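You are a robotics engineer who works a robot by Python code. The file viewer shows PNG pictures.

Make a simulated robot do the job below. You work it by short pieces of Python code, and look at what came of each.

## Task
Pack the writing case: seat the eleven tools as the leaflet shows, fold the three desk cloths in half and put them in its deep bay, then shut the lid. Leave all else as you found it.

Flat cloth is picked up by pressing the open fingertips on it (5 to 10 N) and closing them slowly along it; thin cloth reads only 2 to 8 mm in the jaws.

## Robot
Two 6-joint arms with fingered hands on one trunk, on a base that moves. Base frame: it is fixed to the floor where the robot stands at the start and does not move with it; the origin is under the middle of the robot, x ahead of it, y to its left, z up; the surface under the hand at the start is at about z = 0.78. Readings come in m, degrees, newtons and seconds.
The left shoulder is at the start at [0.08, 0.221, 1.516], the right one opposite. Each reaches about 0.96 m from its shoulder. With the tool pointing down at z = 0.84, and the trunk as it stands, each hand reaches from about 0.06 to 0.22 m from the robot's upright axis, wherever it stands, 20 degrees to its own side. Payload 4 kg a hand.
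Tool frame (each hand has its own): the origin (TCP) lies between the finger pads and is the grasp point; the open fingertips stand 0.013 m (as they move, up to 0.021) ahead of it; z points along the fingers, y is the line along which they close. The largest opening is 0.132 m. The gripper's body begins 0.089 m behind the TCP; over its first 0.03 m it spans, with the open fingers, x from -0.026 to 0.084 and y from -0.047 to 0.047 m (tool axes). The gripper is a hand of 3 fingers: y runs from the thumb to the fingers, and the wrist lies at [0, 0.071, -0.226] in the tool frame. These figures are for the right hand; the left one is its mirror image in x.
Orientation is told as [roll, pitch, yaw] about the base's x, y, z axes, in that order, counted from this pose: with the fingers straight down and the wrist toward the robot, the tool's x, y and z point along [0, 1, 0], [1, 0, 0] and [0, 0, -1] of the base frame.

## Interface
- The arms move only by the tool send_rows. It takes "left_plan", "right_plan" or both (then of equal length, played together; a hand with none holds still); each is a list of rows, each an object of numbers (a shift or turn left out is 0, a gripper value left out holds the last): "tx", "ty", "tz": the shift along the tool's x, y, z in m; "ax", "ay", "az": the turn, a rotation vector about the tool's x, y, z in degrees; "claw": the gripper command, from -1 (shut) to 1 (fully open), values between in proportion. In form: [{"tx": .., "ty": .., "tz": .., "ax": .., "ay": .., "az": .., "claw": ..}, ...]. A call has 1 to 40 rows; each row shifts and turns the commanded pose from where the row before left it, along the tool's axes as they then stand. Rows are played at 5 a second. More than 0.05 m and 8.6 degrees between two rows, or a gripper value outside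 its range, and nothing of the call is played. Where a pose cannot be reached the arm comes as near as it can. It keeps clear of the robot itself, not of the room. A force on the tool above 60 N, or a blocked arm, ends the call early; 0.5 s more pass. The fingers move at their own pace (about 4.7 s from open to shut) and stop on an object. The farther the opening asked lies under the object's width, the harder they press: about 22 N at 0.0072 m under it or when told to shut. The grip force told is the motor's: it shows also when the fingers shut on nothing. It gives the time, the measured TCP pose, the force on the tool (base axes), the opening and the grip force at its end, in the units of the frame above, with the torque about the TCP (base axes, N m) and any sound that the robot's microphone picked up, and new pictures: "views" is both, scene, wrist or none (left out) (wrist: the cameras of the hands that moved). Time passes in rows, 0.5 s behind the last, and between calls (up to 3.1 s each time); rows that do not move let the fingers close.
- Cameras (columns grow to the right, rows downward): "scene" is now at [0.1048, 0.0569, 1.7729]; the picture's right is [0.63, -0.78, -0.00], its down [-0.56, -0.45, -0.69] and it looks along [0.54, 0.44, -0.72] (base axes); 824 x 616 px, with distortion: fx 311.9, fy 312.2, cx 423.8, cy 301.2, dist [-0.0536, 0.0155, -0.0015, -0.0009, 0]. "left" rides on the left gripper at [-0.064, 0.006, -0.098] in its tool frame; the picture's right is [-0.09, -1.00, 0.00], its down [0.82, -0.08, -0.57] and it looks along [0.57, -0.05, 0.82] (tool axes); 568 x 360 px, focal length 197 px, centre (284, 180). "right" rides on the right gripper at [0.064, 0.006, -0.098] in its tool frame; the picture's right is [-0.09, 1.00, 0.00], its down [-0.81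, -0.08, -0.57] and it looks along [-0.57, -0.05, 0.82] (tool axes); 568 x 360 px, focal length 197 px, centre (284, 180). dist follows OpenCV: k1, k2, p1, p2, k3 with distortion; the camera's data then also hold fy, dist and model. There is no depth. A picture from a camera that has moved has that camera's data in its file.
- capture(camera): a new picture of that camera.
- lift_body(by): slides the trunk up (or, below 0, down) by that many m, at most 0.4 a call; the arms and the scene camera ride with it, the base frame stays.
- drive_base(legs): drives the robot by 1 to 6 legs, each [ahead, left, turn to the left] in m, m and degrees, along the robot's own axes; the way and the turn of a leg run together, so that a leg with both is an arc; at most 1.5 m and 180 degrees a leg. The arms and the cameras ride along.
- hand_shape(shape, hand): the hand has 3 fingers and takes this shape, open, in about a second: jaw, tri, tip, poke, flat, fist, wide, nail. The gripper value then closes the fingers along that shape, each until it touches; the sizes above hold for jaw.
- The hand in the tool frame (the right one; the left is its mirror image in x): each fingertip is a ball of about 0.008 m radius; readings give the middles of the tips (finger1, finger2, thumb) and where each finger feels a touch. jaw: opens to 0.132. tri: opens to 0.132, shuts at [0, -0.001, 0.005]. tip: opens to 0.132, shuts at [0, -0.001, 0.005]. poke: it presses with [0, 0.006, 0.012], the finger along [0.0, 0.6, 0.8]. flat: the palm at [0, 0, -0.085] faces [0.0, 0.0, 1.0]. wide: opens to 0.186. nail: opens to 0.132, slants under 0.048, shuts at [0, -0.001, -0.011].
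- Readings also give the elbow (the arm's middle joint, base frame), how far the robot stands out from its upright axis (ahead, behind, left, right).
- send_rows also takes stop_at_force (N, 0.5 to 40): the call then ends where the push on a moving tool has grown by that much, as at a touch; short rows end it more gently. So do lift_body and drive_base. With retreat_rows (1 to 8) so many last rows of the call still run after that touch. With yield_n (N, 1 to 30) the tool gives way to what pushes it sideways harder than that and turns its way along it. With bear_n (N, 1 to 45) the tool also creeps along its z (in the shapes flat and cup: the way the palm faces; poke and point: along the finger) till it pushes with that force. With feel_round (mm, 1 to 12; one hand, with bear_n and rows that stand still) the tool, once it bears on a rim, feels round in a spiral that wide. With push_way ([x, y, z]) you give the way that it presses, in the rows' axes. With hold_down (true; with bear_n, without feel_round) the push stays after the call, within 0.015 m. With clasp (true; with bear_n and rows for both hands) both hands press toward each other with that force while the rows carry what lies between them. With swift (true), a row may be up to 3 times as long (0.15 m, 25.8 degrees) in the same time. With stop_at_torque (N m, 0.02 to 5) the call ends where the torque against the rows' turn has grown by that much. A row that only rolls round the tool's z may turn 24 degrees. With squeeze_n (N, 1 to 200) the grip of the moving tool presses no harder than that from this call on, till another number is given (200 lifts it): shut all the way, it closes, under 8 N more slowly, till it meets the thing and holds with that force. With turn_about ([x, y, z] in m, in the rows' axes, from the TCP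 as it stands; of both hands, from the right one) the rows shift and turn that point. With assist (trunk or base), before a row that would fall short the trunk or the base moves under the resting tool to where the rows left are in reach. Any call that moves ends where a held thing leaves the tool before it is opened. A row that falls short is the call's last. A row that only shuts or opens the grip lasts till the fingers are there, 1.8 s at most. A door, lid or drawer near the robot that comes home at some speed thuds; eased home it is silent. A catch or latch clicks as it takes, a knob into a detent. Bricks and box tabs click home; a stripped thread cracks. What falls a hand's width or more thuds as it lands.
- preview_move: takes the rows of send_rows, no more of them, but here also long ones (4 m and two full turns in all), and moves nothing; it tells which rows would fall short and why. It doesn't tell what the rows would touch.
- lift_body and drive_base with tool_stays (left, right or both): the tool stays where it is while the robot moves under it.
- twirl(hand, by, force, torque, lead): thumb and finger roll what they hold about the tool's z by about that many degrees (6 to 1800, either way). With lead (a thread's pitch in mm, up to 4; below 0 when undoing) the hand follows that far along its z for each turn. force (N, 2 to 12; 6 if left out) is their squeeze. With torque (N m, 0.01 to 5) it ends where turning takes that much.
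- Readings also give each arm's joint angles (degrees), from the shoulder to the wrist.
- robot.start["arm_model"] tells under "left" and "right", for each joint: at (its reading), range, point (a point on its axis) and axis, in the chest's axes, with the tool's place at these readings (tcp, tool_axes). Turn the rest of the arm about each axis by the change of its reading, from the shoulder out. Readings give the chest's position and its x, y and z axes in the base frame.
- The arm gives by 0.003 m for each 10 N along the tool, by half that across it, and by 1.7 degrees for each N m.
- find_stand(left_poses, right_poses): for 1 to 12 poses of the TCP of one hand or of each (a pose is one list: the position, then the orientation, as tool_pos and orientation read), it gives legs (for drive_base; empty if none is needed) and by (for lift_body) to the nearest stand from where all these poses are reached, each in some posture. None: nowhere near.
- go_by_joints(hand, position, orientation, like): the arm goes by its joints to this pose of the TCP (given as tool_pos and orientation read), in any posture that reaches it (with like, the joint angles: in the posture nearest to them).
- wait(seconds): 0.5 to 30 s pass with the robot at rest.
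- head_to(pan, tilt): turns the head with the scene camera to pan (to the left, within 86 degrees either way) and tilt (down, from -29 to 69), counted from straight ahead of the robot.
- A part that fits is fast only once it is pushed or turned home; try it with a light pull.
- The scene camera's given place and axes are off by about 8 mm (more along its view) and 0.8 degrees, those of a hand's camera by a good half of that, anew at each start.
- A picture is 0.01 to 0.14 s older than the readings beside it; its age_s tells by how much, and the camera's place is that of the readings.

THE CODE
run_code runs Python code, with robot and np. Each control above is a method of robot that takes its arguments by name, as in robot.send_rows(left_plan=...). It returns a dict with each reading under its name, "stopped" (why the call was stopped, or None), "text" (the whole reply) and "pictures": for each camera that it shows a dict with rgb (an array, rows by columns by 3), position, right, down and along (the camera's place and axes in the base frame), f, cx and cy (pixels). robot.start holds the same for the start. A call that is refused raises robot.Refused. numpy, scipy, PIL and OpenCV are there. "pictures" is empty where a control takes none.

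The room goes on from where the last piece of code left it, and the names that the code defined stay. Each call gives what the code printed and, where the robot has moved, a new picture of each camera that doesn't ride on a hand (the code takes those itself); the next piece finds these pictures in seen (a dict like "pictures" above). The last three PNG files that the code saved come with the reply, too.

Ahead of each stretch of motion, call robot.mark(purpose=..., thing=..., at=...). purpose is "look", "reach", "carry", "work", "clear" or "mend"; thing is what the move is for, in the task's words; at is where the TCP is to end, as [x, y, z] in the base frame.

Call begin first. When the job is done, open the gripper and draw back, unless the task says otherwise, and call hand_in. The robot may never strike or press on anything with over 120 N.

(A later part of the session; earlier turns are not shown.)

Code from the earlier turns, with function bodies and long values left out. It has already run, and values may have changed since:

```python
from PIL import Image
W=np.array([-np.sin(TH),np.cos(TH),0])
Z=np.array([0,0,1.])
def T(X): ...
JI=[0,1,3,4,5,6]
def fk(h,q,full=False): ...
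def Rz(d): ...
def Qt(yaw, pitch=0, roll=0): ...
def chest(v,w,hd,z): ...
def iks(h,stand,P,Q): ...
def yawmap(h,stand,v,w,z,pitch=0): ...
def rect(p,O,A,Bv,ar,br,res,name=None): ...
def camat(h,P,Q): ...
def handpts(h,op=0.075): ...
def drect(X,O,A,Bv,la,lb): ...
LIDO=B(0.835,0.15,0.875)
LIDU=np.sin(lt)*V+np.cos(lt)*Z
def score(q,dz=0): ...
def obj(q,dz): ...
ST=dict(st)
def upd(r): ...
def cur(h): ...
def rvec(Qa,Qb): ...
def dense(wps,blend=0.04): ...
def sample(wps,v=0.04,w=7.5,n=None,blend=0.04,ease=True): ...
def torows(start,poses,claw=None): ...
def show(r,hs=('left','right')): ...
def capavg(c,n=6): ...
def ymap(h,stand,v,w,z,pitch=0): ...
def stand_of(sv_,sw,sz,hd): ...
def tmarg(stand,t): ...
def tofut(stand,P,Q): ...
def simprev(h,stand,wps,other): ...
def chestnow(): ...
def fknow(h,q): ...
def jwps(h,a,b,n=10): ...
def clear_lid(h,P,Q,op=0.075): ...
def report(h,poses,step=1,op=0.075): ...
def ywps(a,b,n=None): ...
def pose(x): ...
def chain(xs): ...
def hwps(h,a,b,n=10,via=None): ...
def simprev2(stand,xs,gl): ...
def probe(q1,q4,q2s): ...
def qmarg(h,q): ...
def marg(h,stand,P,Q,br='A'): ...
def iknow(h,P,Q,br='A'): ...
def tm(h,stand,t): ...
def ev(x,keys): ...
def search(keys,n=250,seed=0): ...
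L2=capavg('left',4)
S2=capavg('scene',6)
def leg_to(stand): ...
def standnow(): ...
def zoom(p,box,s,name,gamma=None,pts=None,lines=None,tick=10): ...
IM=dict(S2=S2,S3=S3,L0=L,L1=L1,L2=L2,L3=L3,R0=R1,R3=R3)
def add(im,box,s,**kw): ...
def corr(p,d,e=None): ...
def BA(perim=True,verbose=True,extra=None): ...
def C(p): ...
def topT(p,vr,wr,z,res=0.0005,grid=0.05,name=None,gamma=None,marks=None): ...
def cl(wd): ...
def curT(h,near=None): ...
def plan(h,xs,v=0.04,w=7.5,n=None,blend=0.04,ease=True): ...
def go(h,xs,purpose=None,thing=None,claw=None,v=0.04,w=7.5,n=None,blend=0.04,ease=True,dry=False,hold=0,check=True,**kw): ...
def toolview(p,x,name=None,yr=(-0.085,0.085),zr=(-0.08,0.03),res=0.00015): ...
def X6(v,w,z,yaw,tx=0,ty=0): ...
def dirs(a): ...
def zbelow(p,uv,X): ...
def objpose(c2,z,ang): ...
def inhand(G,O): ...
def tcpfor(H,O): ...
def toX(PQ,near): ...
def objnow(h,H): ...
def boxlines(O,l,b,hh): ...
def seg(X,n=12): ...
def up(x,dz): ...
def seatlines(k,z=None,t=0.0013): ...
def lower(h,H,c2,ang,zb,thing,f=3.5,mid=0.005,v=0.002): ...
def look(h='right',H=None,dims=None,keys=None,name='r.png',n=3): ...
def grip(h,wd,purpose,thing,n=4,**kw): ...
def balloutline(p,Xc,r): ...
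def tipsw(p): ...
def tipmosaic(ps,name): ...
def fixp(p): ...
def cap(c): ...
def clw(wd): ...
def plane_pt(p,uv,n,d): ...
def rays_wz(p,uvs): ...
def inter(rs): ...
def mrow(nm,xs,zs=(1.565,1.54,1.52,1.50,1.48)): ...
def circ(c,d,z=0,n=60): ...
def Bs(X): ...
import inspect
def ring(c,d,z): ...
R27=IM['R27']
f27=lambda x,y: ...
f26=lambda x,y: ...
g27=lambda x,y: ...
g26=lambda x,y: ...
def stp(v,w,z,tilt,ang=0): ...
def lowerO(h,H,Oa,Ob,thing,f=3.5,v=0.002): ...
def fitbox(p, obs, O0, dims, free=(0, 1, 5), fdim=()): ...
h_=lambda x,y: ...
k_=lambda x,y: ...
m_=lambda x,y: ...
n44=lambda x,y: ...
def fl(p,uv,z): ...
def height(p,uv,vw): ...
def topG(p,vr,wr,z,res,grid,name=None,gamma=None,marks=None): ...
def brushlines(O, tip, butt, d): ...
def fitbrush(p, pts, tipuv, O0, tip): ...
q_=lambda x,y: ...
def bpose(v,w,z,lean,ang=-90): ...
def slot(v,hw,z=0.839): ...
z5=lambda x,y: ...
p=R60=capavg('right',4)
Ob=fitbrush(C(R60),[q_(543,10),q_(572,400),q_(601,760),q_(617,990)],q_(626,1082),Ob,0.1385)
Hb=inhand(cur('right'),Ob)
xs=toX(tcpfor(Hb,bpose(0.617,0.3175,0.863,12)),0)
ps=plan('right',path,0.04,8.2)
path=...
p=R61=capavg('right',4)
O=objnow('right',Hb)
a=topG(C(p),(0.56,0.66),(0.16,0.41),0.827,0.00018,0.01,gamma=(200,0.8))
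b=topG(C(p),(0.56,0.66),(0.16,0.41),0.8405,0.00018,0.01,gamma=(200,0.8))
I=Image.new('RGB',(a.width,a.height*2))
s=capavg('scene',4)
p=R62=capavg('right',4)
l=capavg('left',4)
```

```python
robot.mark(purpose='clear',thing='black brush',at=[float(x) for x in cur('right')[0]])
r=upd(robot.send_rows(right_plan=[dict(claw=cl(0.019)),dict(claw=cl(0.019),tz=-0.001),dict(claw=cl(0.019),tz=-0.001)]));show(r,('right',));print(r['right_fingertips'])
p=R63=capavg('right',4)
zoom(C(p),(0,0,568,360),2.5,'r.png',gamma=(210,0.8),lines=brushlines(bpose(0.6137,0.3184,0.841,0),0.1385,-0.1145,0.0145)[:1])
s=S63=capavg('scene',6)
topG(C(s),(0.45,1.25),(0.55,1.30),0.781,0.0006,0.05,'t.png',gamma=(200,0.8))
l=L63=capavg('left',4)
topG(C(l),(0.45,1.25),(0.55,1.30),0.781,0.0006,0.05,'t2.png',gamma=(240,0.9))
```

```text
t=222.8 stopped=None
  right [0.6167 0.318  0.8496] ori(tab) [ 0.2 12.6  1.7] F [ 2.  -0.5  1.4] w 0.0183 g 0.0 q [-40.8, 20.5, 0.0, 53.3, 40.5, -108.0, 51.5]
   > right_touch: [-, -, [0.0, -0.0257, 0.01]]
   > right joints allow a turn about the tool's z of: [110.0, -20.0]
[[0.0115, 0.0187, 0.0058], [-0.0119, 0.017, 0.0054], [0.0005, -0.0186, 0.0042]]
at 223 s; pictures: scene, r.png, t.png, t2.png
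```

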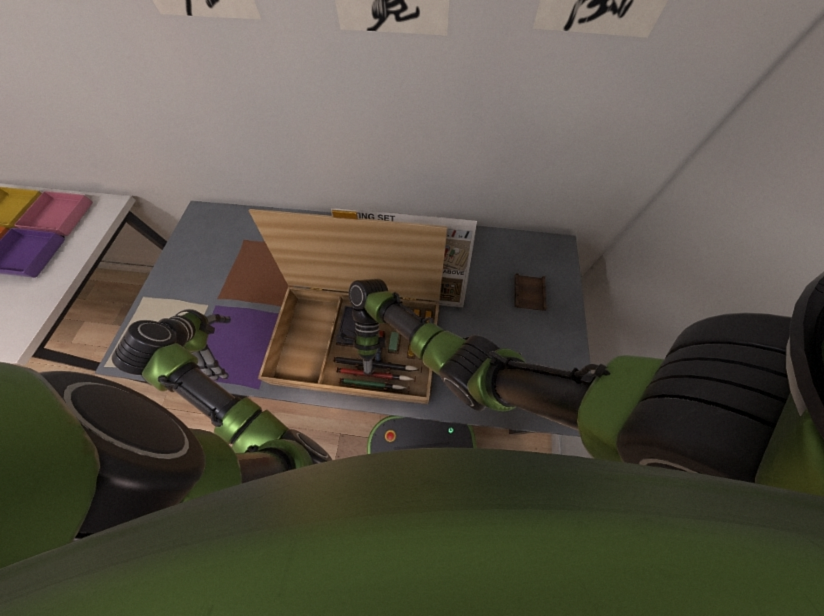

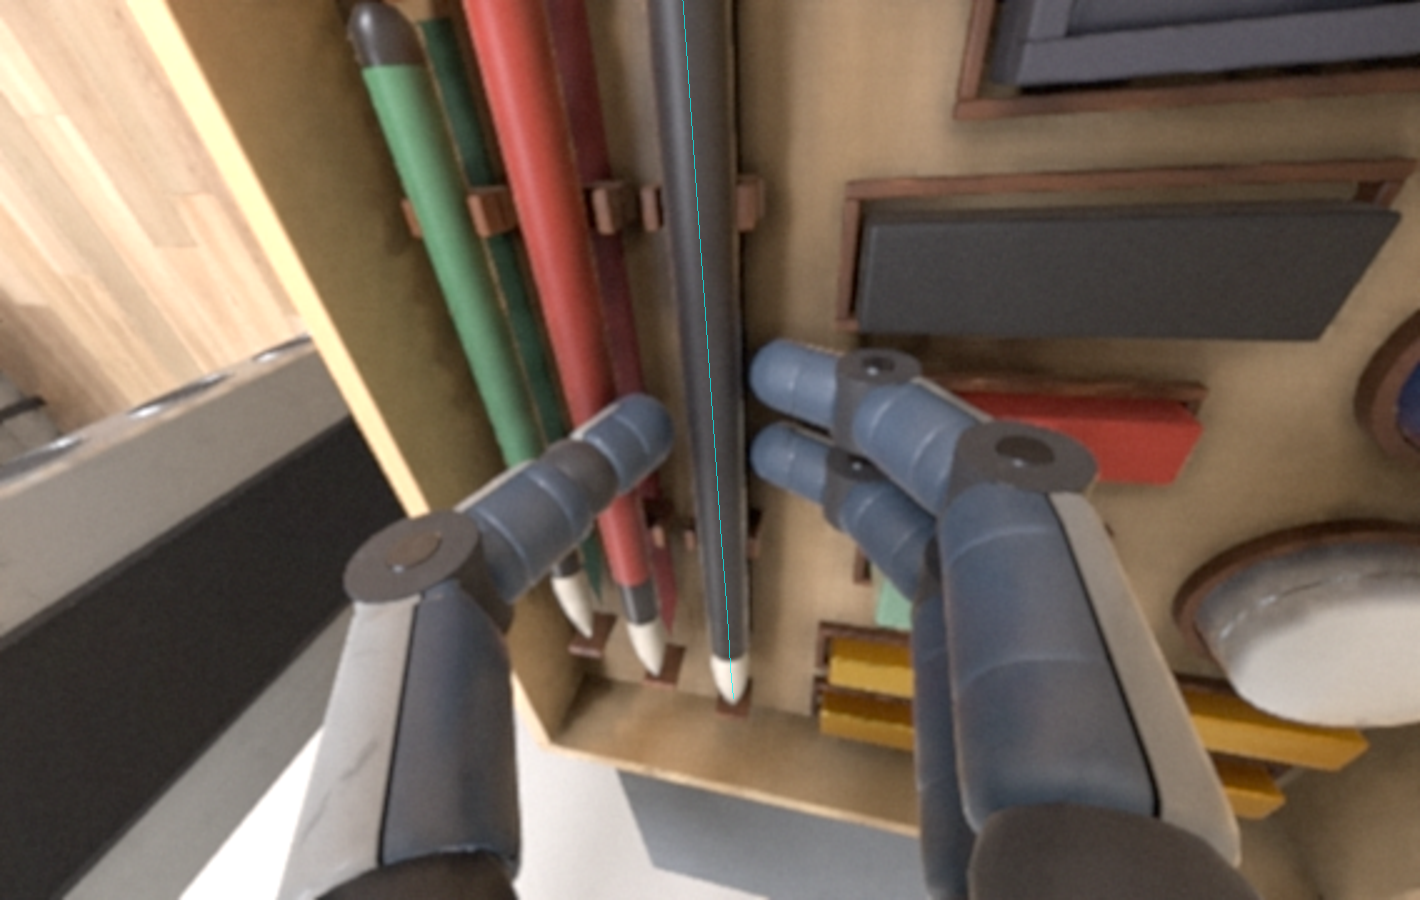

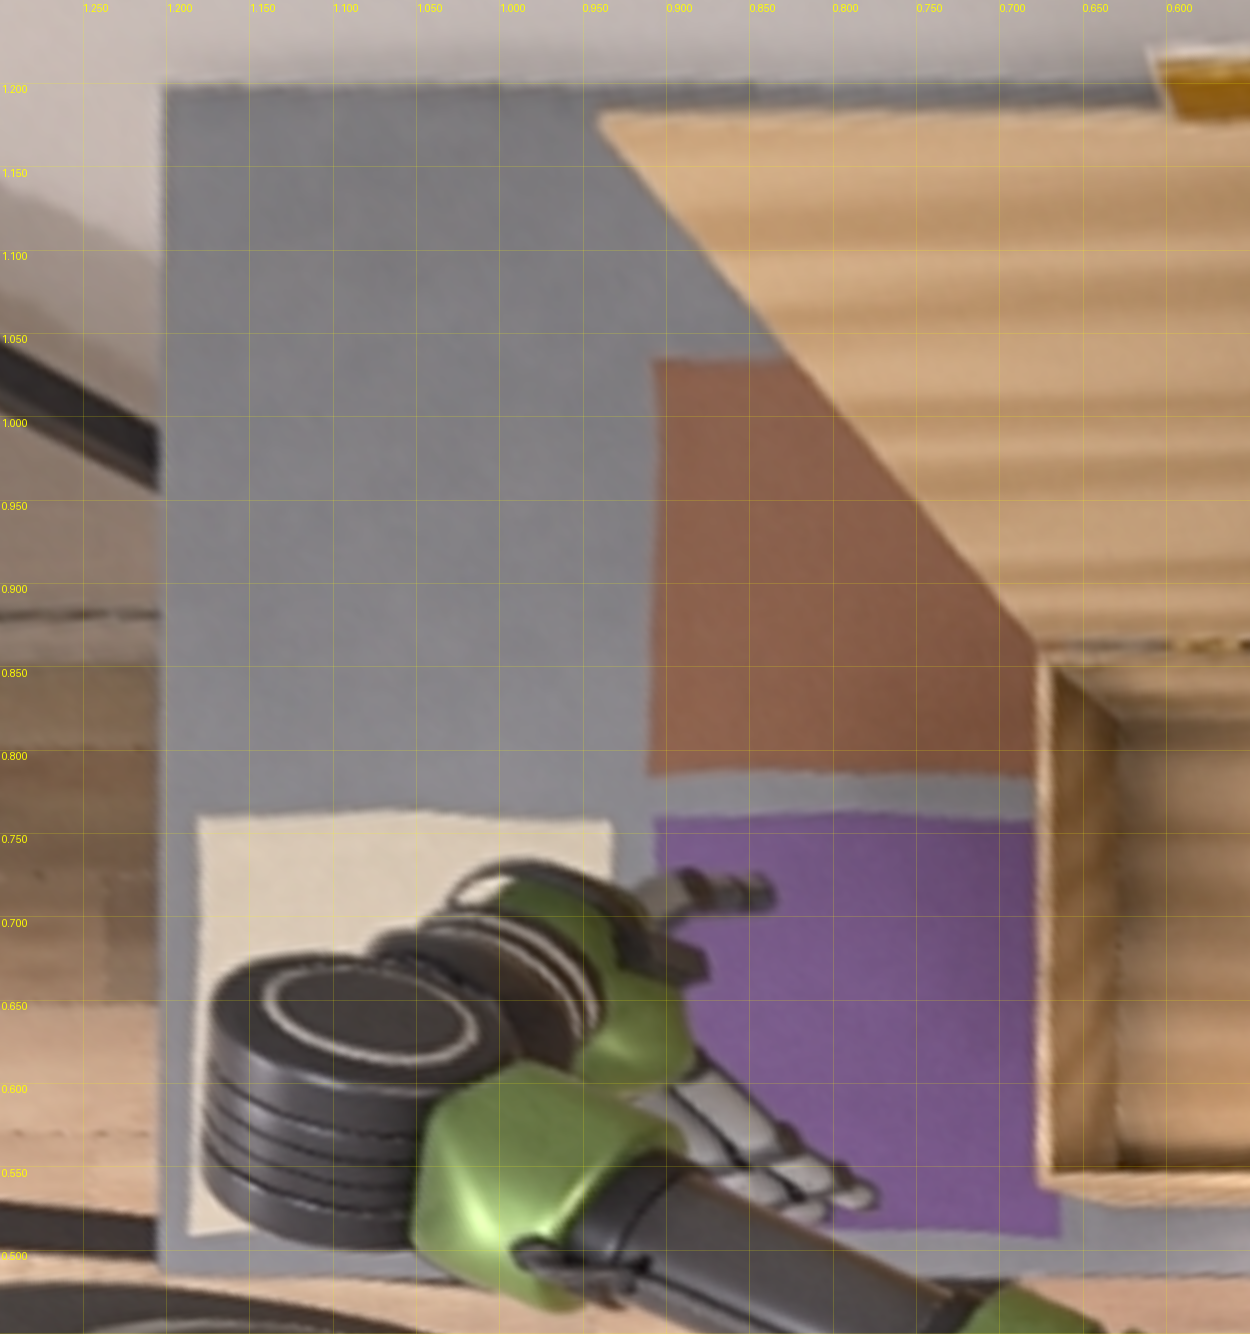

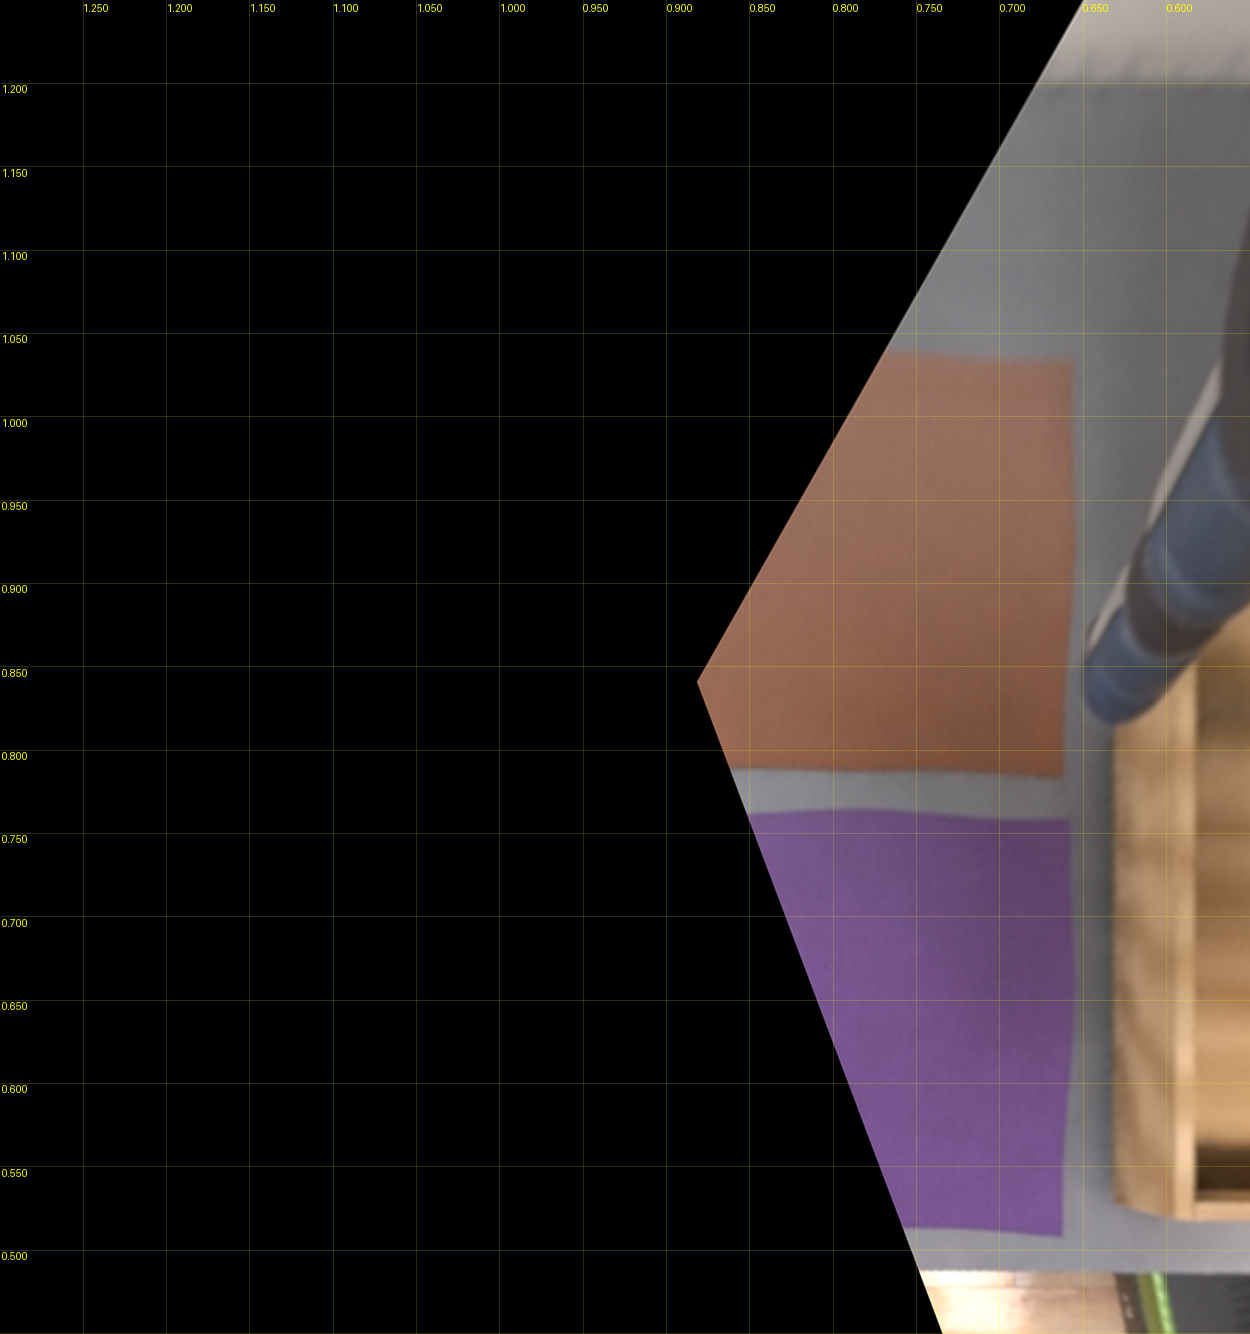

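```python
a=topG(C(S63),(-0.3,1.3),(0.3,2.2),0.0,0.002,0.1,gamma=(220,0.8))
b=topG(C(IM['S2']) if 'S2' in IM else C(S2),(-0.3,1.3),(0.3,2.2),0.0,0.002,0.1,gamma=(220,0.8))
I=Image.new('RGB',(a.width,a.height*2));I.paste(a,(0,0));I.paste(b,(0,a.height));I.save('t.png')
zoom(S2,(0,0,824,616),1.7,'s.png')
zoom(L2,(0,0,568,360),2.2,'l.png')
print(robot.start['text'][:3000])
```

```text
clock: 0.0
left_tool_pos: [0.7283, 0.222, 0.9876]
left_orientation: [0.0, -28.6, 0.1]
left_wrist_force: [0.0, 0.0, 0.0]
left_wrist_torque: [0.0, 0.0, 0.0]
left_gripper_width: 0.1319
left_grasp_force: 0.0
left_shape: jaw
left_fingertips: [[-0.0117, 0.0746, 0.0049], [0.0118, 0.0742, 0.0049], [0.0003, -0.0748, 0.0036]]
left_joint angles: [0.0, 36.7, 0.0, 57.1, 0.0, -105.0, 0.0]
left_elbow: [0.334, 0.221, 1.2381]
right_tool_pos: [0.563, 0.1112, 0.9856]
right_orientation: [-0.2, 0.0, 0.1]
right_wrist_force: [0.0, 0.0, 0.0]
right_wrist_torque: [0.0, 0.0, 0.0]
right_gripper_width: 0.1319
right_grasp_force: 0.1
right_shape: jaw
right_fingertips: [[0.0117, 0.0738, 0.0047], [-0.0116, 0.0734, 0.0055], [0.0, -0.0747, 0.0034]]
right_joint angles: [-31.1, 49.1, 0.0, 32.8, 21.4, -115.8, 34.6]
right_elbow: [0.344, -0.061, 1.299]
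trunk travel left (down, up): [-0.768, 0.072]
robot x, y, heading: [-0.0018, -0.0009, 0.3]
stands out: [0.81, 0.29, 0.29, 0.32]
chest position: [0.0054, 0.0015, 1.5158]
chest axes: [[1.0, 0.0, -0.0036], [0.0, 1.0, -0.001], [0.0036, 0.001, 1.0]]
head pan, tilt: [38.8, 45.9]
at 223 s; pictures: t.png, s.png, l.png
```

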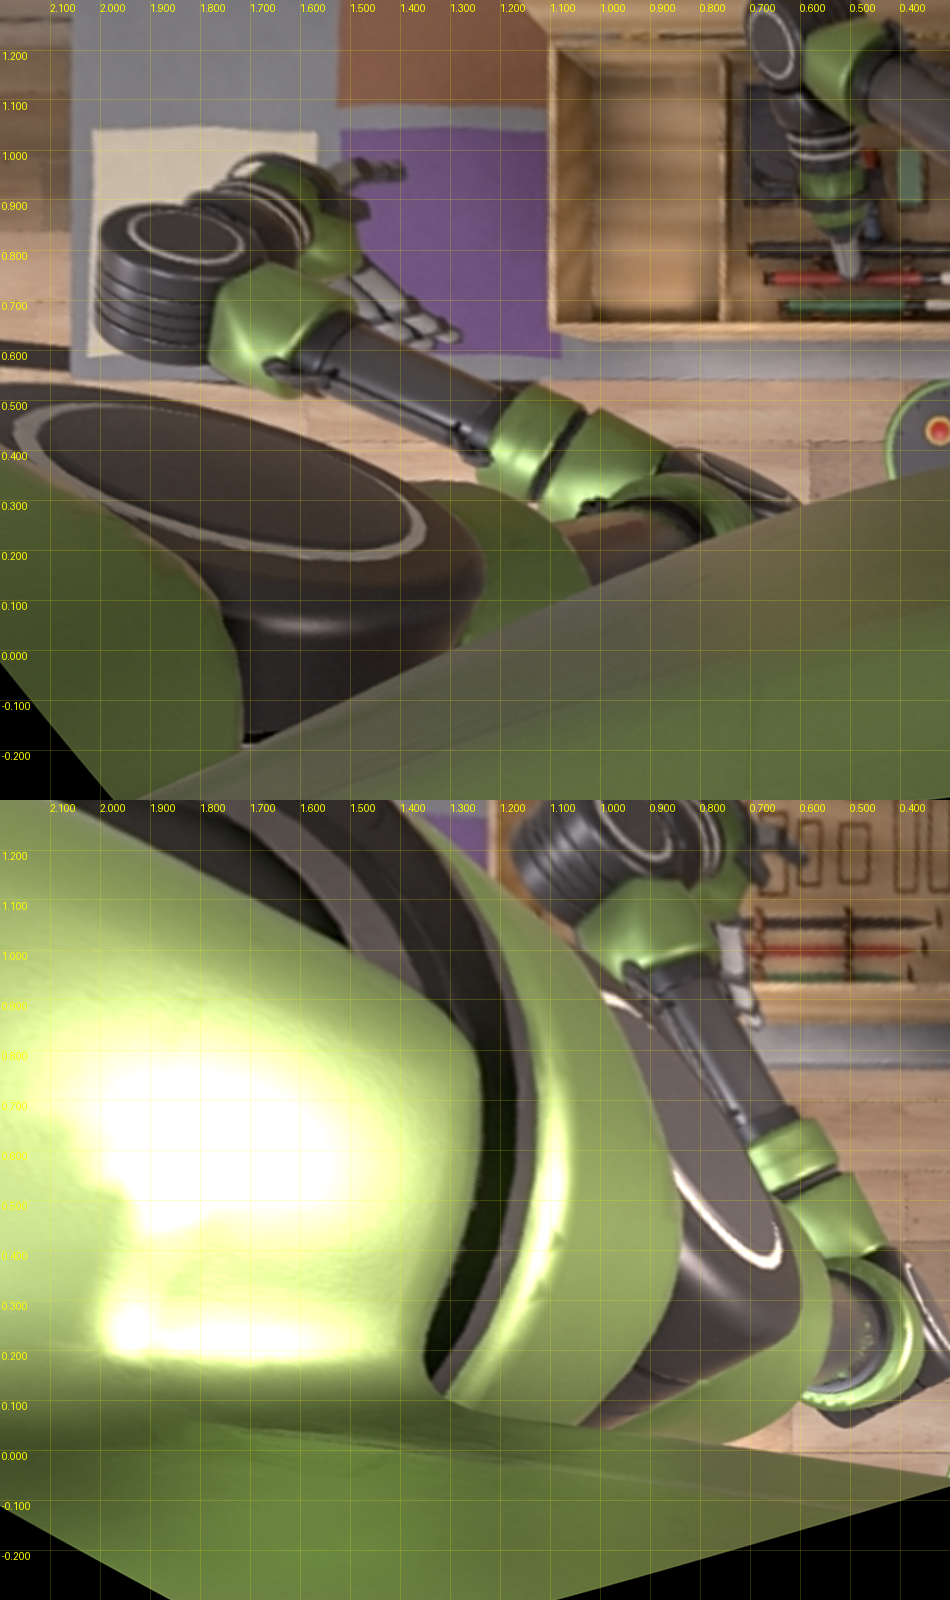

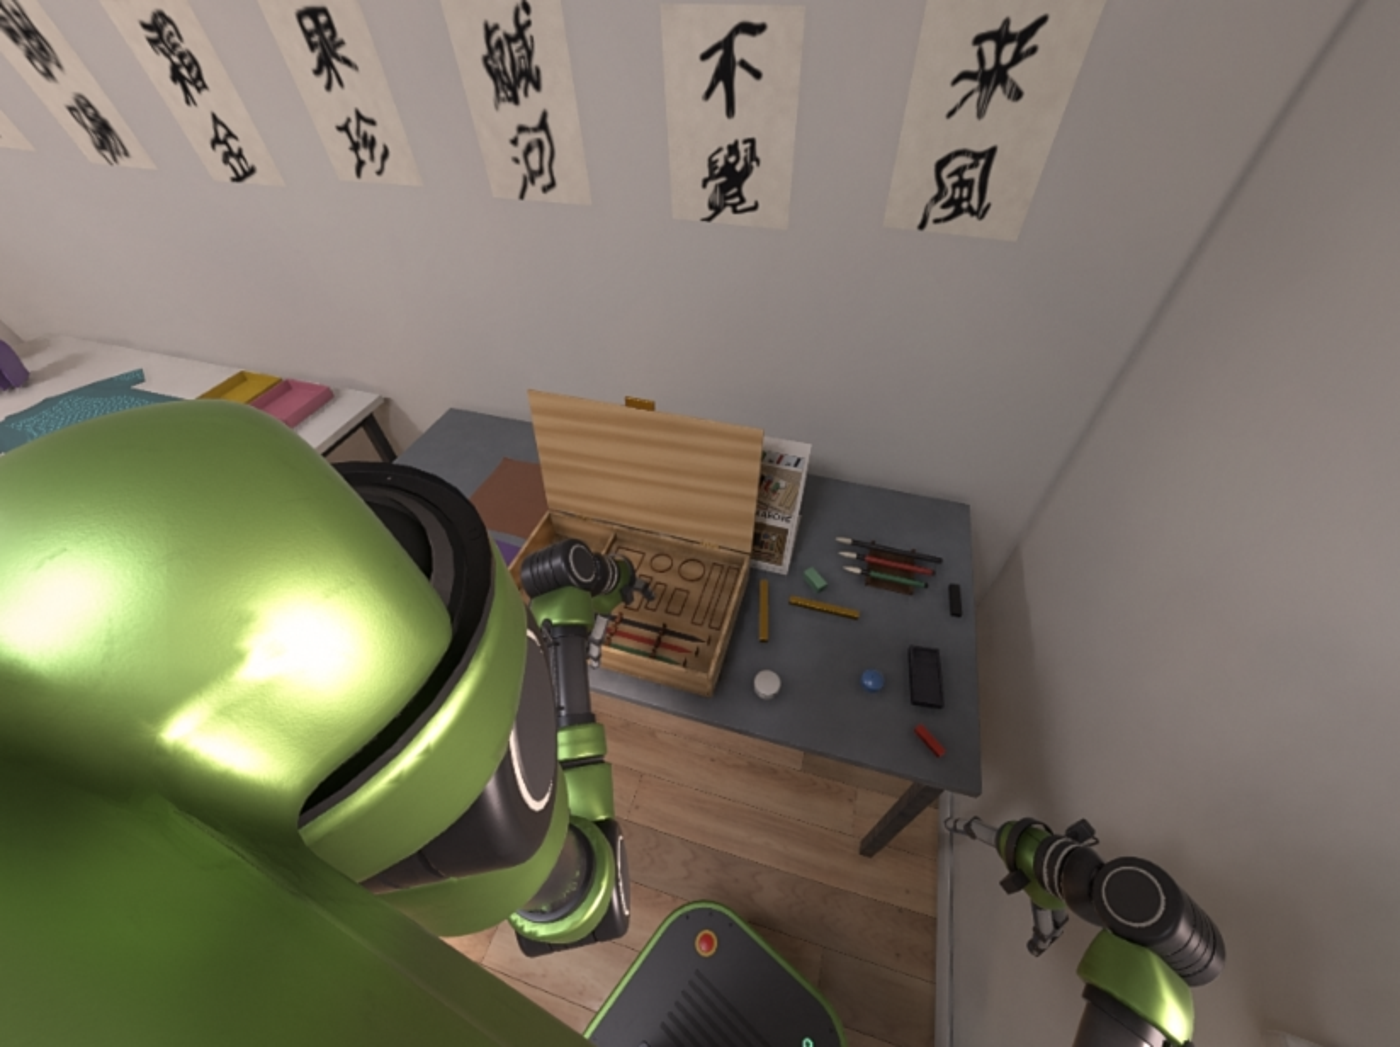

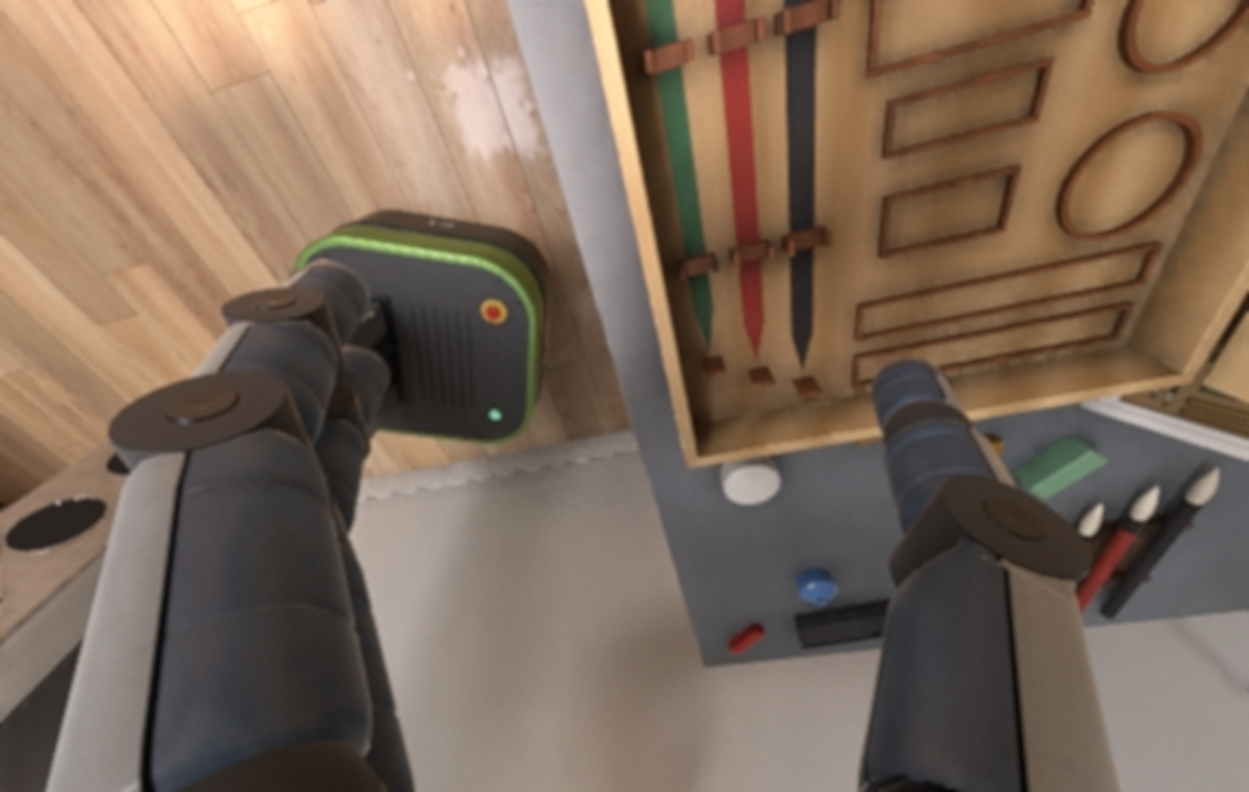

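```python
import itertools,time
def segd(a,b,c,d):
    u=b-a;v=d-c;w=a-c;A=u@u;Bq=u@v;Cq=v@v;D=u@w;E_=v@w;den=A*Cq-Bq*Bq
    s=np.clip((Bq*E_-Cq*D)/den,0,1) if den>1e-12 else 0.
    t=np.clip((Bq*s+E_)/max(Cq,1e-12),0,1);s=np.clip((Bq*t-D)/max(A,1e-12),0,1)
    return np.linalg.norm(a+s*u-c-t*v)
def caps(h,stand,q):
    c,Cm=chest(*stand);P,Q,pts,ax=fk(h,q,True);P=c+Cm@P;Q=Cm@Q;pts=c+pts@Cm.T;sx=1 if h=='right' else -1
    t=lambda *x:P+Q@np.array(x)
    return [(pts[1],pts[2],0.065),(pts[2],pts[3],0.06),(pts[3],pts[4],0.045),(pts[4],pts[5],0.062),(pts[5],t(0,0.01,-0.12),0.042),(t(0,0,-0.105),t(sx*0.062,0.006,-0.105),0.024),(t(0,-0.025,-0.05),t(0,0.025,-0.05),0.026)]
def aad(stand,ql,qr):
    return min(segd(a,b,c,d)-r-s for a,b,r in caps('left',stand,ql) for c,d,s in caps('right',stand,qr))
def pair(stand,cfg,vn,vf,w,z,tl=(0,0,0,0)):
    far,yf,yn=cfg;near='left' if far=='right' else 'right'
    mf,qf=marg(far,stand,*pose((vf,w,z,yf,tl[0],tl[1])))
    if mf<-15: return -99,-1
    mn,qn=marg(near,stand,*pose((vn,w,z,yn,tl[2],tl[3])))
    if mn<-15: return -99,-1
    return min(mf,mn),(aad(stand,qf,qn) if far=='left' else aad(stand,qn,qf))
SITE={'pur':(0.545,0.725,0.784),'brn':(0.82,1.0,0.784),'crm':(0.545,0.725,1.058),'bay':(0.585,0.765,0.516)}
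CFG=[('left',-90,-90),('left',-90,90),('right',90,90),('right',90,-90)]
t0=time.time();RES={}
for cfg in CFG:
  for hd in ((-75,-60,-45,-30,-15,0) if cfg[0]=='left' else (0,15,30,45,60,75)):
    out=[]
    for dv in np.arange(-0.65,-0.14,0.05):
      for dw in np.arange(-0.6,0.61,0.06):
        st_=(0.635+dv,0.784+dw,hd,1.545)
        m1,d1=pair(st_,cfg,0.545,0.725,0.784,0.794)
        if m1<2 or d1<0: continue
        m2,d2=pair(st_,cfg,0.545,0.725,0.784,0.90)
        out.append((round(dv,2),round(dw,2),round(m1),round(m2),round(min(d1,d2),3)))
    RES[cfg,hd]=out;g=[o for o in out if o[3]>=0 and o[4]>0.01]
    print(cfg,hd,len(out),len(g),'dv',(min(o[0] for o in g),max(o[0] for o in g)) if g else '','dw',(min(o[1] for o in g),max(o[1] for o in g)) if g else '')
print(time.time()-t0)
```

```text
('left', -90, -90) -75 24 0 dv  dw 
('left', -90, -90) -60 36 0 dv  dw 
('left', -90, -90) -45 38 0 dv  dw 
('left', -90, -90) -30 38 0 dv  dw 
('left', -90, -90) -15 29 0 dv  dw 
('left', -90, -90) 0 19 0 dv  dw 
('left', -90, 90) -75 21 0 dv  dw 
('left', -90, 90) -60 23 0 dv  dw 
('left', -90, 90) -45 20 0 dv  dw 
('left', -90, 90) -30 17 0 dv  dw 
('left', -90, 90) -15 12 0 dv  dw 
('left', -90, 90) 0 4 0 dv  dw 
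('right', 90, 90) 0 20 0 dv  dw 
('right', 90, 90) 15 29 0 dv  dw 
('right', 90, 90) 30 37 0 dv  dw 
('right', 90, 90) 45 38 0 dv  dw 
('right', 90, 90) 60 36 0 dv  dw 
('right', 90, 90) 75 24 0 dv  dw 
('right', 90, -90) 0 4 0 dv  dw 
('right', 90, -90) 15 12 0 dv  dw 
('right', 90, -90) 30 17 0 dv  dw 
('right', 90, -90) 45 19 0 dv  dw 
('right', 90, -90) 60 23 0 dv  dw 
('right', 90, -90) 75 20 0 dv  dw 
9.13118600845337
at 223 s; pictures: none, as the robot has not moved
```

```python
for k in [(('left',-90,-90),-45),(('left',-90,90),-45),(('left',-90,-90),-15)]:
    print(k);print([(float(a),float(b),c,d,float(e)) for a,b,c,d,e in RES[k]])
st_=(0.635-0.35,0.784+0.12,-45,1.545)
for h,x in (('left',(0.725,0.784,0.794,-90)),('right',(0.545,0.784,0.794,-90))):
    m,q=marg(h,st_,*pose(x));print(h,m,q[JI].round(0));print([(T(a).round(3),r) for a,b,r in caps(h,st_,q)])
```

```text
(('left', -90, -90), -45)
[(-0.45, 0.06, 15, 4, -0.02), (-0.45, 0.12, 18, 2, -0.003), (-0.45, 0.18, 12, 1, 0.008), (-0.4, 0.06, 17, 1, -0.01), (-0.4, 0.12, 16, -2, 0.007), (-0.4, 0.18, 17, -3, 0.008), (-0.4, 0.24, 5, -2, 0.008), (-0.35, -0.0, 11, 3, -0.016), (-0.35, 0.06, 14, -2, 0.004), (-0.35, 0.12, 12, -5, 0.008), (-0.35, 0.18, 12, -6, 0.008), (-0.35, 0.24, 16, -6, 0.008), (-0.3, -0.0, 6, 1, 0.003), (-0.3, 0.06, 11, -5, 0.008), (-0.3, 0.12, 9, -8, 0.008), (-0.3, 0.18, 9, -9, 0.008), (-0.3, 0.24, 12, -9, 0.008), (-0.25, -0.0, 13, -2, 0.008), (-0.25, 0.06, 9, -8, 0.008), (-0.25, 0.12, 7, -11, 0.008), (-0.25, 0.18, 7, -12, 0.008), (-0.25, 0.24, 9, -11, 0.008), (-0.25, 0.3, 9, -8, 0.008), (-0.2, -0.06, 17, 2, 0.008), (-0.2, -0.0, 10, -5, 0.008), (-0.2, 0.06, 7, -10, 0.008), (-0.2, 0.12, 5, -13, 0.008), (-0.2, 0.18, 5, -14, 0.008), (-0.2, 0.24, 7, -13, 0.008), (-0.2, 0.3, 13, -10, 0.008), (-0.15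, -0.12, 2, 2, 0.008), (-0.15, -0.06, 9, -2, 0.008), (-0.15, -0.0, 8, -8, 0.008), (-0.15, 0.06, 5, -12, 0.008), (-0.15, 0.12, 4, -14, 0.008), (-0.15, 0.18, 4, -15, 0.008), (-0.15, 0.24, 6, -14, 0.008), (-0.15, 0.3, 13, -11, 0.008)]
(('left', -90, 90), -45)
[(-0.4, 0.24, 5, -2, -0.043), (-0.35, 0.24, 16, -6, -0.025), (-0.3, 0.18, 9, -9, -0.018), (-0.3, 0.24, 12, -9, -0.004), (-0.25, 0.12, 7, -11, -0.006), (-0.25, 0.18, 7, -12, 0.009), (-0.25, 0.24, 9, -11, 0.019), (-0.25, 0.3, 9, -8, 0.028), (-0.2, -0.06, 3, -7, -0.039), (-0.2, -0.0, 8, -6, -0.005), (-0.2, 0.06, 7, -10, 0.015), (-0.2, 0.12, 5, -13, 0.028), (-0.2, 0.18, 5, -14, 0.037), (-0.2, 0.24, 7, -13, 0.044), (-0.2, 0.3, 13, -10, 0.048), (-0.15, 0.06, 5, -12, 0.053), (-0.15, 0.12, 4, -14, 0.053), (-0.15, 0.18, 4, -15, 0.053), (-0.15, 0.24, 6, -14, 0.053), (-0.15, 0.3, 13, -11, 0.053)]
(('left', -90, -90), -15)
[(-0.45, -0.0, 11, 9, -0.019), (-0.4, -0.0, 23, 5, -0.014), (-0.4, 0.06, 12, 3, 0.003), (-0.35, -0.06, 20, 4, -0.025), (-0.35, -0.0, 18, 1, -0.006), (-0.35, 0.06, 18, -1, 0.008), (-0.35, 0.12, 8, 0, 0.008), (-0.3, -0.06, 17, 2, -0.012), (-0.3, -0.0, 14, -2, 0.006), (-0.3, 0.06, 14, -4, 0.008), (-0.3, 0.12, 17, -4, 0.008), (-0.25, -0.12, 20, 5, -0.018), (-0.25, -0.06, 15, -1, 0.004), (-0.25, -0.0, 11, -5, 0.008), (-0.25, 0.06, 10, -7, 0.008), (-0.25, 0.12, 12, -8, 0.008), (-0.25, 0.18, 8, -6, 0.008), (-0.2, -0.12, 17, 3, 0.004), (-0.2, -0.06, 12, -4, 0.008), (-0.2, -0.0, 9, -8, 0.008), (-0.2, 0.06, 8, -10, 0.008), (-0.2, 0.12, 9, -10, 0.008), (-0.2, 0.18, 14, -9, 0.008), (-0.15, -0.18, 3, 0, 0.002), (-0.15, -0.12, 5, -1, 0.008), (-0.15, -0.06, 8, -7, 0.008), (-0.15, -0.0, 6, -11, 0.008), (-0.15, 0.06, 6, -13, 0.008), (-0.15, 0.12, 7, -12, 0.008)]
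left 12.105878288301355 [  -7.    2.   68.  -24. -103.  -37.]
[(array([0.499, 1.003, 1.546]), 0.065), (array([0.533, 0.96 , 1.173]), 0.06), (array([0.589, 0.889, 1.101]), 0.045), (array([0.724, 0.716, 1.024]), 0.062), (array([0.724, 0.761, 0.97 ]), 0.042), (array([0.725, 0.784, 0.899]), 0.024), (array([0.725, 0.809, 0.844]), 0.026)]
right 35.780244706752505 [-50.   1.  69.  42. -72.  81.]
[(array([0.187, 0.69 , 1.545]), 0.065), (array([0.234, 0.694, 1.171]), 0.06), (array([0.325, 0.7  , 1.099]), 0.045), (array([0.544, 0.718, 1.022]), 0.062), (array([0.544, 0.762, 0.968]), 0.042), (array([0.545, 0.784, 0.899]), 0.024), (array([0.545, 0.809, 0.844]), 0.026)]
at 223 s; pictures: none, as the robot has not moved
```

```python
SITE={'pur':(0.54,0.73,0.784),'brn':(0.815,1.005,0.784),'crm':(0.54,0.73,1.058)}
def need(name):
    if name=='bay': return [(0.58,0.77,0.62,0.91,20),(0.58,0.77,0.56,0.86,15),(0.58,0.77,0.516,0.81,8)]
    a=SITE[name];return [(a[0],a[1],a[2],0.794,0),(a[0],a[1],a[2]-0.01,0.90,20)]
def evalst(st_,cfg,name):
    mm,dd=99,9
    for vn,vf,w,z,ro in need(name):
        m,d=pair(st_,cfg,vn,vf,w,z,(0,ro,0,ro));mm=min(mm,m);dd=min(dd,d)
        if mm<0: break
    return mm,dd
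t0=time.time()
vs=np.arange(0.10,0.56,0.05);ws=np.arange(0.20,1.16,0.05)
for cfg in [('right',90,90),('right',90,-90)]:
  for hd in (15,30,45):
    print(cfg,hd)
    rows=[]
    for v_ in vs[::-1]:
        line='%.2f '%v_
        for name in ('crm','brn','pur','bay'):
            for w_ in ws[::-1]:
                m,d=evalst((v_,w_,hd,1.56),cfg,name);line+='.' if m<0 else ('x' if d<0.012 else ('+' if m<4 else '#'))
            line+=' | '
        print(line)
print(ws[::-1],time.time()-t0)
```

```text
('right', 90, 90) 15
0.55 .................... | ...xxxxxxx.......... | .................... | ...............+.... | 
0.50 .....+.............. | ....xxxxx........... | ..........+......... | .........x######.... | 
0.45 x#####.............. | ....xxx............. | .....xx#####........ | ..........x######... | 
0.40 xx####.............. | .................... | ......xx###......... | ........xxxx#####... | 
0.35 xxx##............... | .................... | ..xxxxxxx##......... | ........xxxxx####... | 
0.30 xxxx#............... | .................... | ...xxxxxx#.......... | .........xxxxx##.... | 
0.25 xxxx................ | .................... | ...xxxxxx........... | .........xxxxx#..... | 
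0.20 xxx................. | .................... | ....xxxx............ | ..........xxxx...... | 
0.15 x................... | .................... | .....x.............. | .................... | 
0.10 .................... | .................... | .................... | .................... | 
('right', 90, 90) 30
0.55 .....+.............. | ....xxxxxx#......... | ..........+......... | ...........++####... | 
0.50 .+#####............. | .....xxxxxx......... | ......++####........ | ...........######... | 
0.45 .######............. | ......xxx........... | .......######....... | ...........#######.. | 
0.40 ..#####............. | .................... | .......x####+....... | ...........x#######. | 
0.35 ..x####............. | .................... | ........x###........ | .........xxxx#####.. | 
0.30 xxxx##.............. | .................... | ...xxxxxxx##........ | .........xxxxx####.. | 
0.25 xxxxx............... | .................... | ....xxxxxx#......... | ..........xxxx###... | 
0.20 xxxxx............... | .................... | .....xxxxx.......... | ............xxx#.... | 
0.15 .xx................. | .................... | .......xx........... | .............x...... | 
0.10 .................... | .................... | .................... | .................... | 
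('right', 90, 90) 45
0.55 ....###............. | ....xxxxxx###....... | .........+###....... | ............+#####.. | 
0.50 ..+#####+........... | ......xxxxx#........ | .......+######...... | ............#######+ | 
0.45 ..######+........... | ........xxx......... | ........######...... | .............####### | 
0.40 ...#####............ | .................... | .........#####...... | .............+###### | 
0.35 ....####............ | .................... | ..........###....... | ............xx###### | 
0.30 ...xx##+............ | .................... | ....x...xx###....... | ..........xxxx#####. | 
0.25 xxxxx##............. | .................... | .....xxxxxx#........ | ...........xxxx###.. | 
0.20 .xxxxx.............. | .................... | .......xxxxx........ | ..............xx##.. | 
0.15 .................... | .................... | .................... | .................... | 
0.10 .................... | .................... | .................... | .................... | 
('right', 90, -90) 15
0.55 .................... | .................... | .................... | .................... | 
0.50 .................... | .................... | .................... | .................... | 
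0.45 .................... | .................... | .................... | .................#.. | 
0.40 .................... | .................... | .................... | ................++.. | 
0.35 .................... | .................... | .................... | ................x... | 
0.30 .................... | .................... | .................... | ...............x.... | 
0.25 .................... | .................... | .................... | ..............x..... | 
0.20 .................... | .................... | .................... | .............x...... | 
0.15 .................... | .................... | .................... | .................... | 
0.10 .................... | .................... | .................... | .................... | 
('right', 90, -90) 30
0.55 .................... | ......x............. | .................... | .................+#. | 
0.50 .................... | .......x..x......... | .................... | .................##. | 
0.45 .................... | .................... | .................... | ................+##. | 
0.40 .................... | .................... | .................... | ................x##. | 
0.35 .................... | .................... | .................... | ...............xx#.. | 
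0.30 .................... | .................... | .................... | ..............xxxx.. | 
0.25 .x.................. | .................... | .................... | ..............xxx... | 
0.20 ..xxx............... | .................... | ........xx.......... | ...............x.... | 
0.15 .................... | .................... | .................... | .................... | 
0.10 .................... | .................... | .................... | .................... | 
('right', 90, -90) 45
0.55 ........#........... | .......xxxxxx....... | .............+...... | ................+### | 
0.50 .......+#........... | .........xxx........ | .............#...... | ................#### | 
0.45 .......#+........... | .................... | ............+#...... | ...............+#### | 
0.40 ......+#............ | .................... | ............##...... | ..............xxx### | 
0.35 ......xx............ | .................... | ...........xx....... | ..............xxxx## | 
0.30 ....xxxx............ | .................... | ..........xxx....... | .............xxxxxx. | 
0.25 ..xxxxx............. | .................... | ........xxxx........ | ...............xxx.. | 
0.20 ....xx.............. | .................... | ..........xx........ | .................... | 
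0.15 .................... | .................... | .................... | .................... | 
0.10 .................... | .................... | .................... | .................... | 
[1.15 1.1  1.05 1.   0.95 0.9  0.85 0.8  0.75 0.7  0.65 0.6  0.55 0.5  0.45 0.4  0.35 0.3  0.25 0.2 ] 12.017554759979248
at 223 s; pictures: none, as the robot has not moved
```

```python
def liddist(h,stand,q):
    m=9
    for a,b,r in caps(h,stand,q):
        X=a+(b-a)*np.linspace(0,1,7)[:,None]
        m=min(m,(drect(X,LIDO,W,LIDU,.49,.32)-r).min())
    return m
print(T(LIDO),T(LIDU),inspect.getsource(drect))
def pair(stand,cfg,vn,vf,w,z,tl=(0,0,0,0)):
    far,yf,yn=cfg;near='left' if far=='right' else 'right'
    mf,qf=marg(far,stand,*pose((vf,w,z,yf,tl[0],tl[1])))
    if mf<0: return -99,-1
    mn,qn=marg(near,stand,*pose((vn,w,z,yn,tl[2],tl[3])))
    if mn<0: return -99,-1
    return min(mf,mn),min(aad(stand,qf,qn) if far=='left' else aad(stand,qn,qf),liddist(far,stand,qf),liddist(near,stand,qn))
def evalst(st_,cfg,name):
    mm,dd=99,9;out=(cfg[0]=='right')==(cfg[1]==-90)
    for vn,vf,w,z,ro in need(name):
        m,d=pair(st_,cfg,vn,vf,w,z,(-22 if (name=='bay' and out) else 0,ro,0,ro));mm=min(mm,m);dd=min(dd,d)
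        if mm<0: break
    return mm,dd
vs=np.arange(0.15,0.51,0.05);ws=np.arange(0.20,1.16,0.05)
def maps(cfg,hd,cz=1.56):
    print(cfg,hd,cz)
    for v_ in vs[::-1]:
        line='%.2f '%v_
        for name in ('crm','brn','pur','bay'):
            for w_ in ws[::-1]:
                m,d=evalst((v_,w_,hd,cz),cfg,name);line+='.' if m<0 else ('x' if d<0.008 else ('+' if m<4 else '#'))
            line+=' | '
        print(line)
for hd in (15,30,45): maps(('right',-90,-90),hd)
for hd in (0,20,40): maps(('right',-90,90),hd)
for hd in (0,-20,-40): maps(('left',90,90),hd)
for hd in (0,-20): maps(('left',90,-90),hd)
for hd in (-15,-30): maps(('left',-90,-90),hd)
```

```text
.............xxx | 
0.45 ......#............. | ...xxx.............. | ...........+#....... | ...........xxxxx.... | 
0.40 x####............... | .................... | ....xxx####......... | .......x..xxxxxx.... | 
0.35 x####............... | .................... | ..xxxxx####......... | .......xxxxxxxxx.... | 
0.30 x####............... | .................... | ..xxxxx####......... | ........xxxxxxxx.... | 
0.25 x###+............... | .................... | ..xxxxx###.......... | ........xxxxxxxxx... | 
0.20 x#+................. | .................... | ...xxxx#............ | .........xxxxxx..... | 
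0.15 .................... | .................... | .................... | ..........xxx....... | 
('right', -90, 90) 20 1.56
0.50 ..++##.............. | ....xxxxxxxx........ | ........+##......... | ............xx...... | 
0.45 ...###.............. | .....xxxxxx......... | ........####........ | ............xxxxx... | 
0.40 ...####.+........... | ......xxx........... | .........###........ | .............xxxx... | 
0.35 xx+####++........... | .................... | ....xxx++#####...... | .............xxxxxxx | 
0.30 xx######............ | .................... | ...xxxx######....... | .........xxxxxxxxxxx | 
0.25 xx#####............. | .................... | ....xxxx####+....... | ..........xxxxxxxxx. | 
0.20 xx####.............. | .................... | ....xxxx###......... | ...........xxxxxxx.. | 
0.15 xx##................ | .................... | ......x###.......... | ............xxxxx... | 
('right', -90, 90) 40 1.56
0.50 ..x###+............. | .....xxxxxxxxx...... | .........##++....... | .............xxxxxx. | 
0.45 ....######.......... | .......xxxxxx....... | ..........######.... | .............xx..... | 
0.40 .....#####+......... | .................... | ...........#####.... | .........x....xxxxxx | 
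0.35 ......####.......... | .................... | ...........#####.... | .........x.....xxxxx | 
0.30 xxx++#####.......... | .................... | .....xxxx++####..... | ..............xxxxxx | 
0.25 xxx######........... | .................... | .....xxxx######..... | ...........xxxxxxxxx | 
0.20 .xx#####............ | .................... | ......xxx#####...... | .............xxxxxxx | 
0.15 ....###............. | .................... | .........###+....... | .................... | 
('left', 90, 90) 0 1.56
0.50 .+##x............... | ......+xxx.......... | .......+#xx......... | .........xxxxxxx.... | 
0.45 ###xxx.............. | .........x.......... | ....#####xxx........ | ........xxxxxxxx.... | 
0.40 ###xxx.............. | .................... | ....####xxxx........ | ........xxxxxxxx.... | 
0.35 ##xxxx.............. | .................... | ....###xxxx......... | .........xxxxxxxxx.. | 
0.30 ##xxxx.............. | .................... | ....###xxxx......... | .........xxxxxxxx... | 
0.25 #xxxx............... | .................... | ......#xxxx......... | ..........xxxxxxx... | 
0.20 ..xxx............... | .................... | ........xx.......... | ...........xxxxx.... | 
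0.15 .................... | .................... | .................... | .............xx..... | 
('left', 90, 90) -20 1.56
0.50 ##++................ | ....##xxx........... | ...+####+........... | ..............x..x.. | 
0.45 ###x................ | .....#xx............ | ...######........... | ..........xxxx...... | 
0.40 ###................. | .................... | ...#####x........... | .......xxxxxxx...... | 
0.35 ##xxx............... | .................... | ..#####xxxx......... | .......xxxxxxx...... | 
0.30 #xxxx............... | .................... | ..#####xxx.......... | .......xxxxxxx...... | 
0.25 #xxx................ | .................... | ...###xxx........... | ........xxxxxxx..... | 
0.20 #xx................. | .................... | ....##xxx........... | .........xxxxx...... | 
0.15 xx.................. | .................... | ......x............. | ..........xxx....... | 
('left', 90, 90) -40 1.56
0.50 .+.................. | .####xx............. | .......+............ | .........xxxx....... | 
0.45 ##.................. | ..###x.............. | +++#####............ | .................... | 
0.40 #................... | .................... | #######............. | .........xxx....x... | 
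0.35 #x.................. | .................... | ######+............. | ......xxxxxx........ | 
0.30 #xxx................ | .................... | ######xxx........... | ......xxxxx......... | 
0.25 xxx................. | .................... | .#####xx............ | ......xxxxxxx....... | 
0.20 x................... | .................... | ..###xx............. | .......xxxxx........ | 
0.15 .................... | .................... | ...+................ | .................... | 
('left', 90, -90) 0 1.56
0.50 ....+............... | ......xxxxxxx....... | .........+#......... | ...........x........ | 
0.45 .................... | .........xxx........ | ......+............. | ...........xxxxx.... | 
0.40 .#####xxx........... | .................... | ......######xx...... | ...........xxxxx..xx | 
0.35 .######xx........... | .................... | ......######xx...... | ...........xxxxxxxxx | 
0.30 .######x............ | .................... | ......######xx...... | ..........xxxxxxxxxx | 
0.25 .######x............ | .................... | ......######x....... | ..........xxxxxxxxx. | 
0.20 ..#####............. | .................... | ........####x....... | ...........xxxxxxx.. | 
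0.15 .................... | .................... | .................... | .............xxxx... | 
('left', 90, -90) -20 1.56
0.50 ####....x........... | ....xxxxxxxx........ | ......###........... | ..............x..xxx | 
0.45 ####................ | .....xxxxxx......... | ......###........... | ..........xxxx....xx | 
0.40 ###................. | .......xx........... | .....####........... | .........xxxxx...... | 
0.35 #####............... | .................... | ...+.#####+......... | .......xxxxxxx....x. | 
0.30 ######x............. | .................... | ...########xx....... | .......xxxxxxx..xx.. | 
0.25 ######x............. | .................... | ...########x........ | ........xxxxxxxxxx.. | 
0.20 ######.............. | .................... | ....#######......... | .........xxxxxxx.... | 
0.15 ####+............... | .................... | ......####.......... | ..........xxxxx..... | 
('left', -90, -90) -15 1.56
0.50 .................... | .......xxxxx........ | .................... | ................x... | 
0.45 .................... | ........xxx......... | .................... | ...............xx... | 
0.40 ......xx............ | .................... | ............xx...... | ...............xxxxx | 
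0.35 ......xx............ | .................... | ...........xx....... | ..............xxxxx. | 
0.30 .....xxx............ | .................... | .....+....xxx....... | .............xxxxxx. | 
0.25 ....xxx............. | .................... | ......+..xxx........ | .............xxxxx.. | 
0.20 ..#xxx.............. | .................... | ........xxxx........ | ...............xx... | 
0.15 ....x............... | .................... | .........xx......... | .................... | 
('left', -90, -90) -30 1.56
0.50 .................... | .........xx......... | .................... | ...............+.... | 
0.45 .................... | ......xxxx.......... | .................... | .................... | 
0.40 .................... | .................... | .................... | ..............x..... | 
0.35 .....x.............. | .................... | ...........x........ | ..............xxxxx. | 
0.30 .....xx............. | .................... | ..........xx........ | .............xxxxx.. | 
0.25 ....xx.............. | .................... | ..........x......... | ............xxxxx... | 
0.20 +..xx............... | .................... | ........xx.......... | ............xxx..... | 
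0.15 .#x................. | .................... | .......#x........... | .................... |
at 223 s; pictures: none, as the robot has not moved
```

```python
def col(p,du,dl,z0=0.3,z1=1.2):
    x,y,hd=ST['robot x, y, heading'];c=np.array([x,y,0])+Rz(hd)@np.array([du,dl,0]);return seg(np.array([c+Z*z0,c+Z*z1]))
ims=[]
for p_ in (R61,R27,L63):
    ln=[col(p_,du,dl) for du,dl in ((0,0),)]
    ims.append(zoom(C(p_),(0,0,568,360),1.6,None,gamma=(230,0.8),lines=ln))
I=Image.new('RGB',(ims[0].width,ims[0].height*3))
for i,a in enumerate(ims): I.paste(a,(0,i*a.height))
I.save('t.png')
```

```text
at 223 s; pictures: t.png
```

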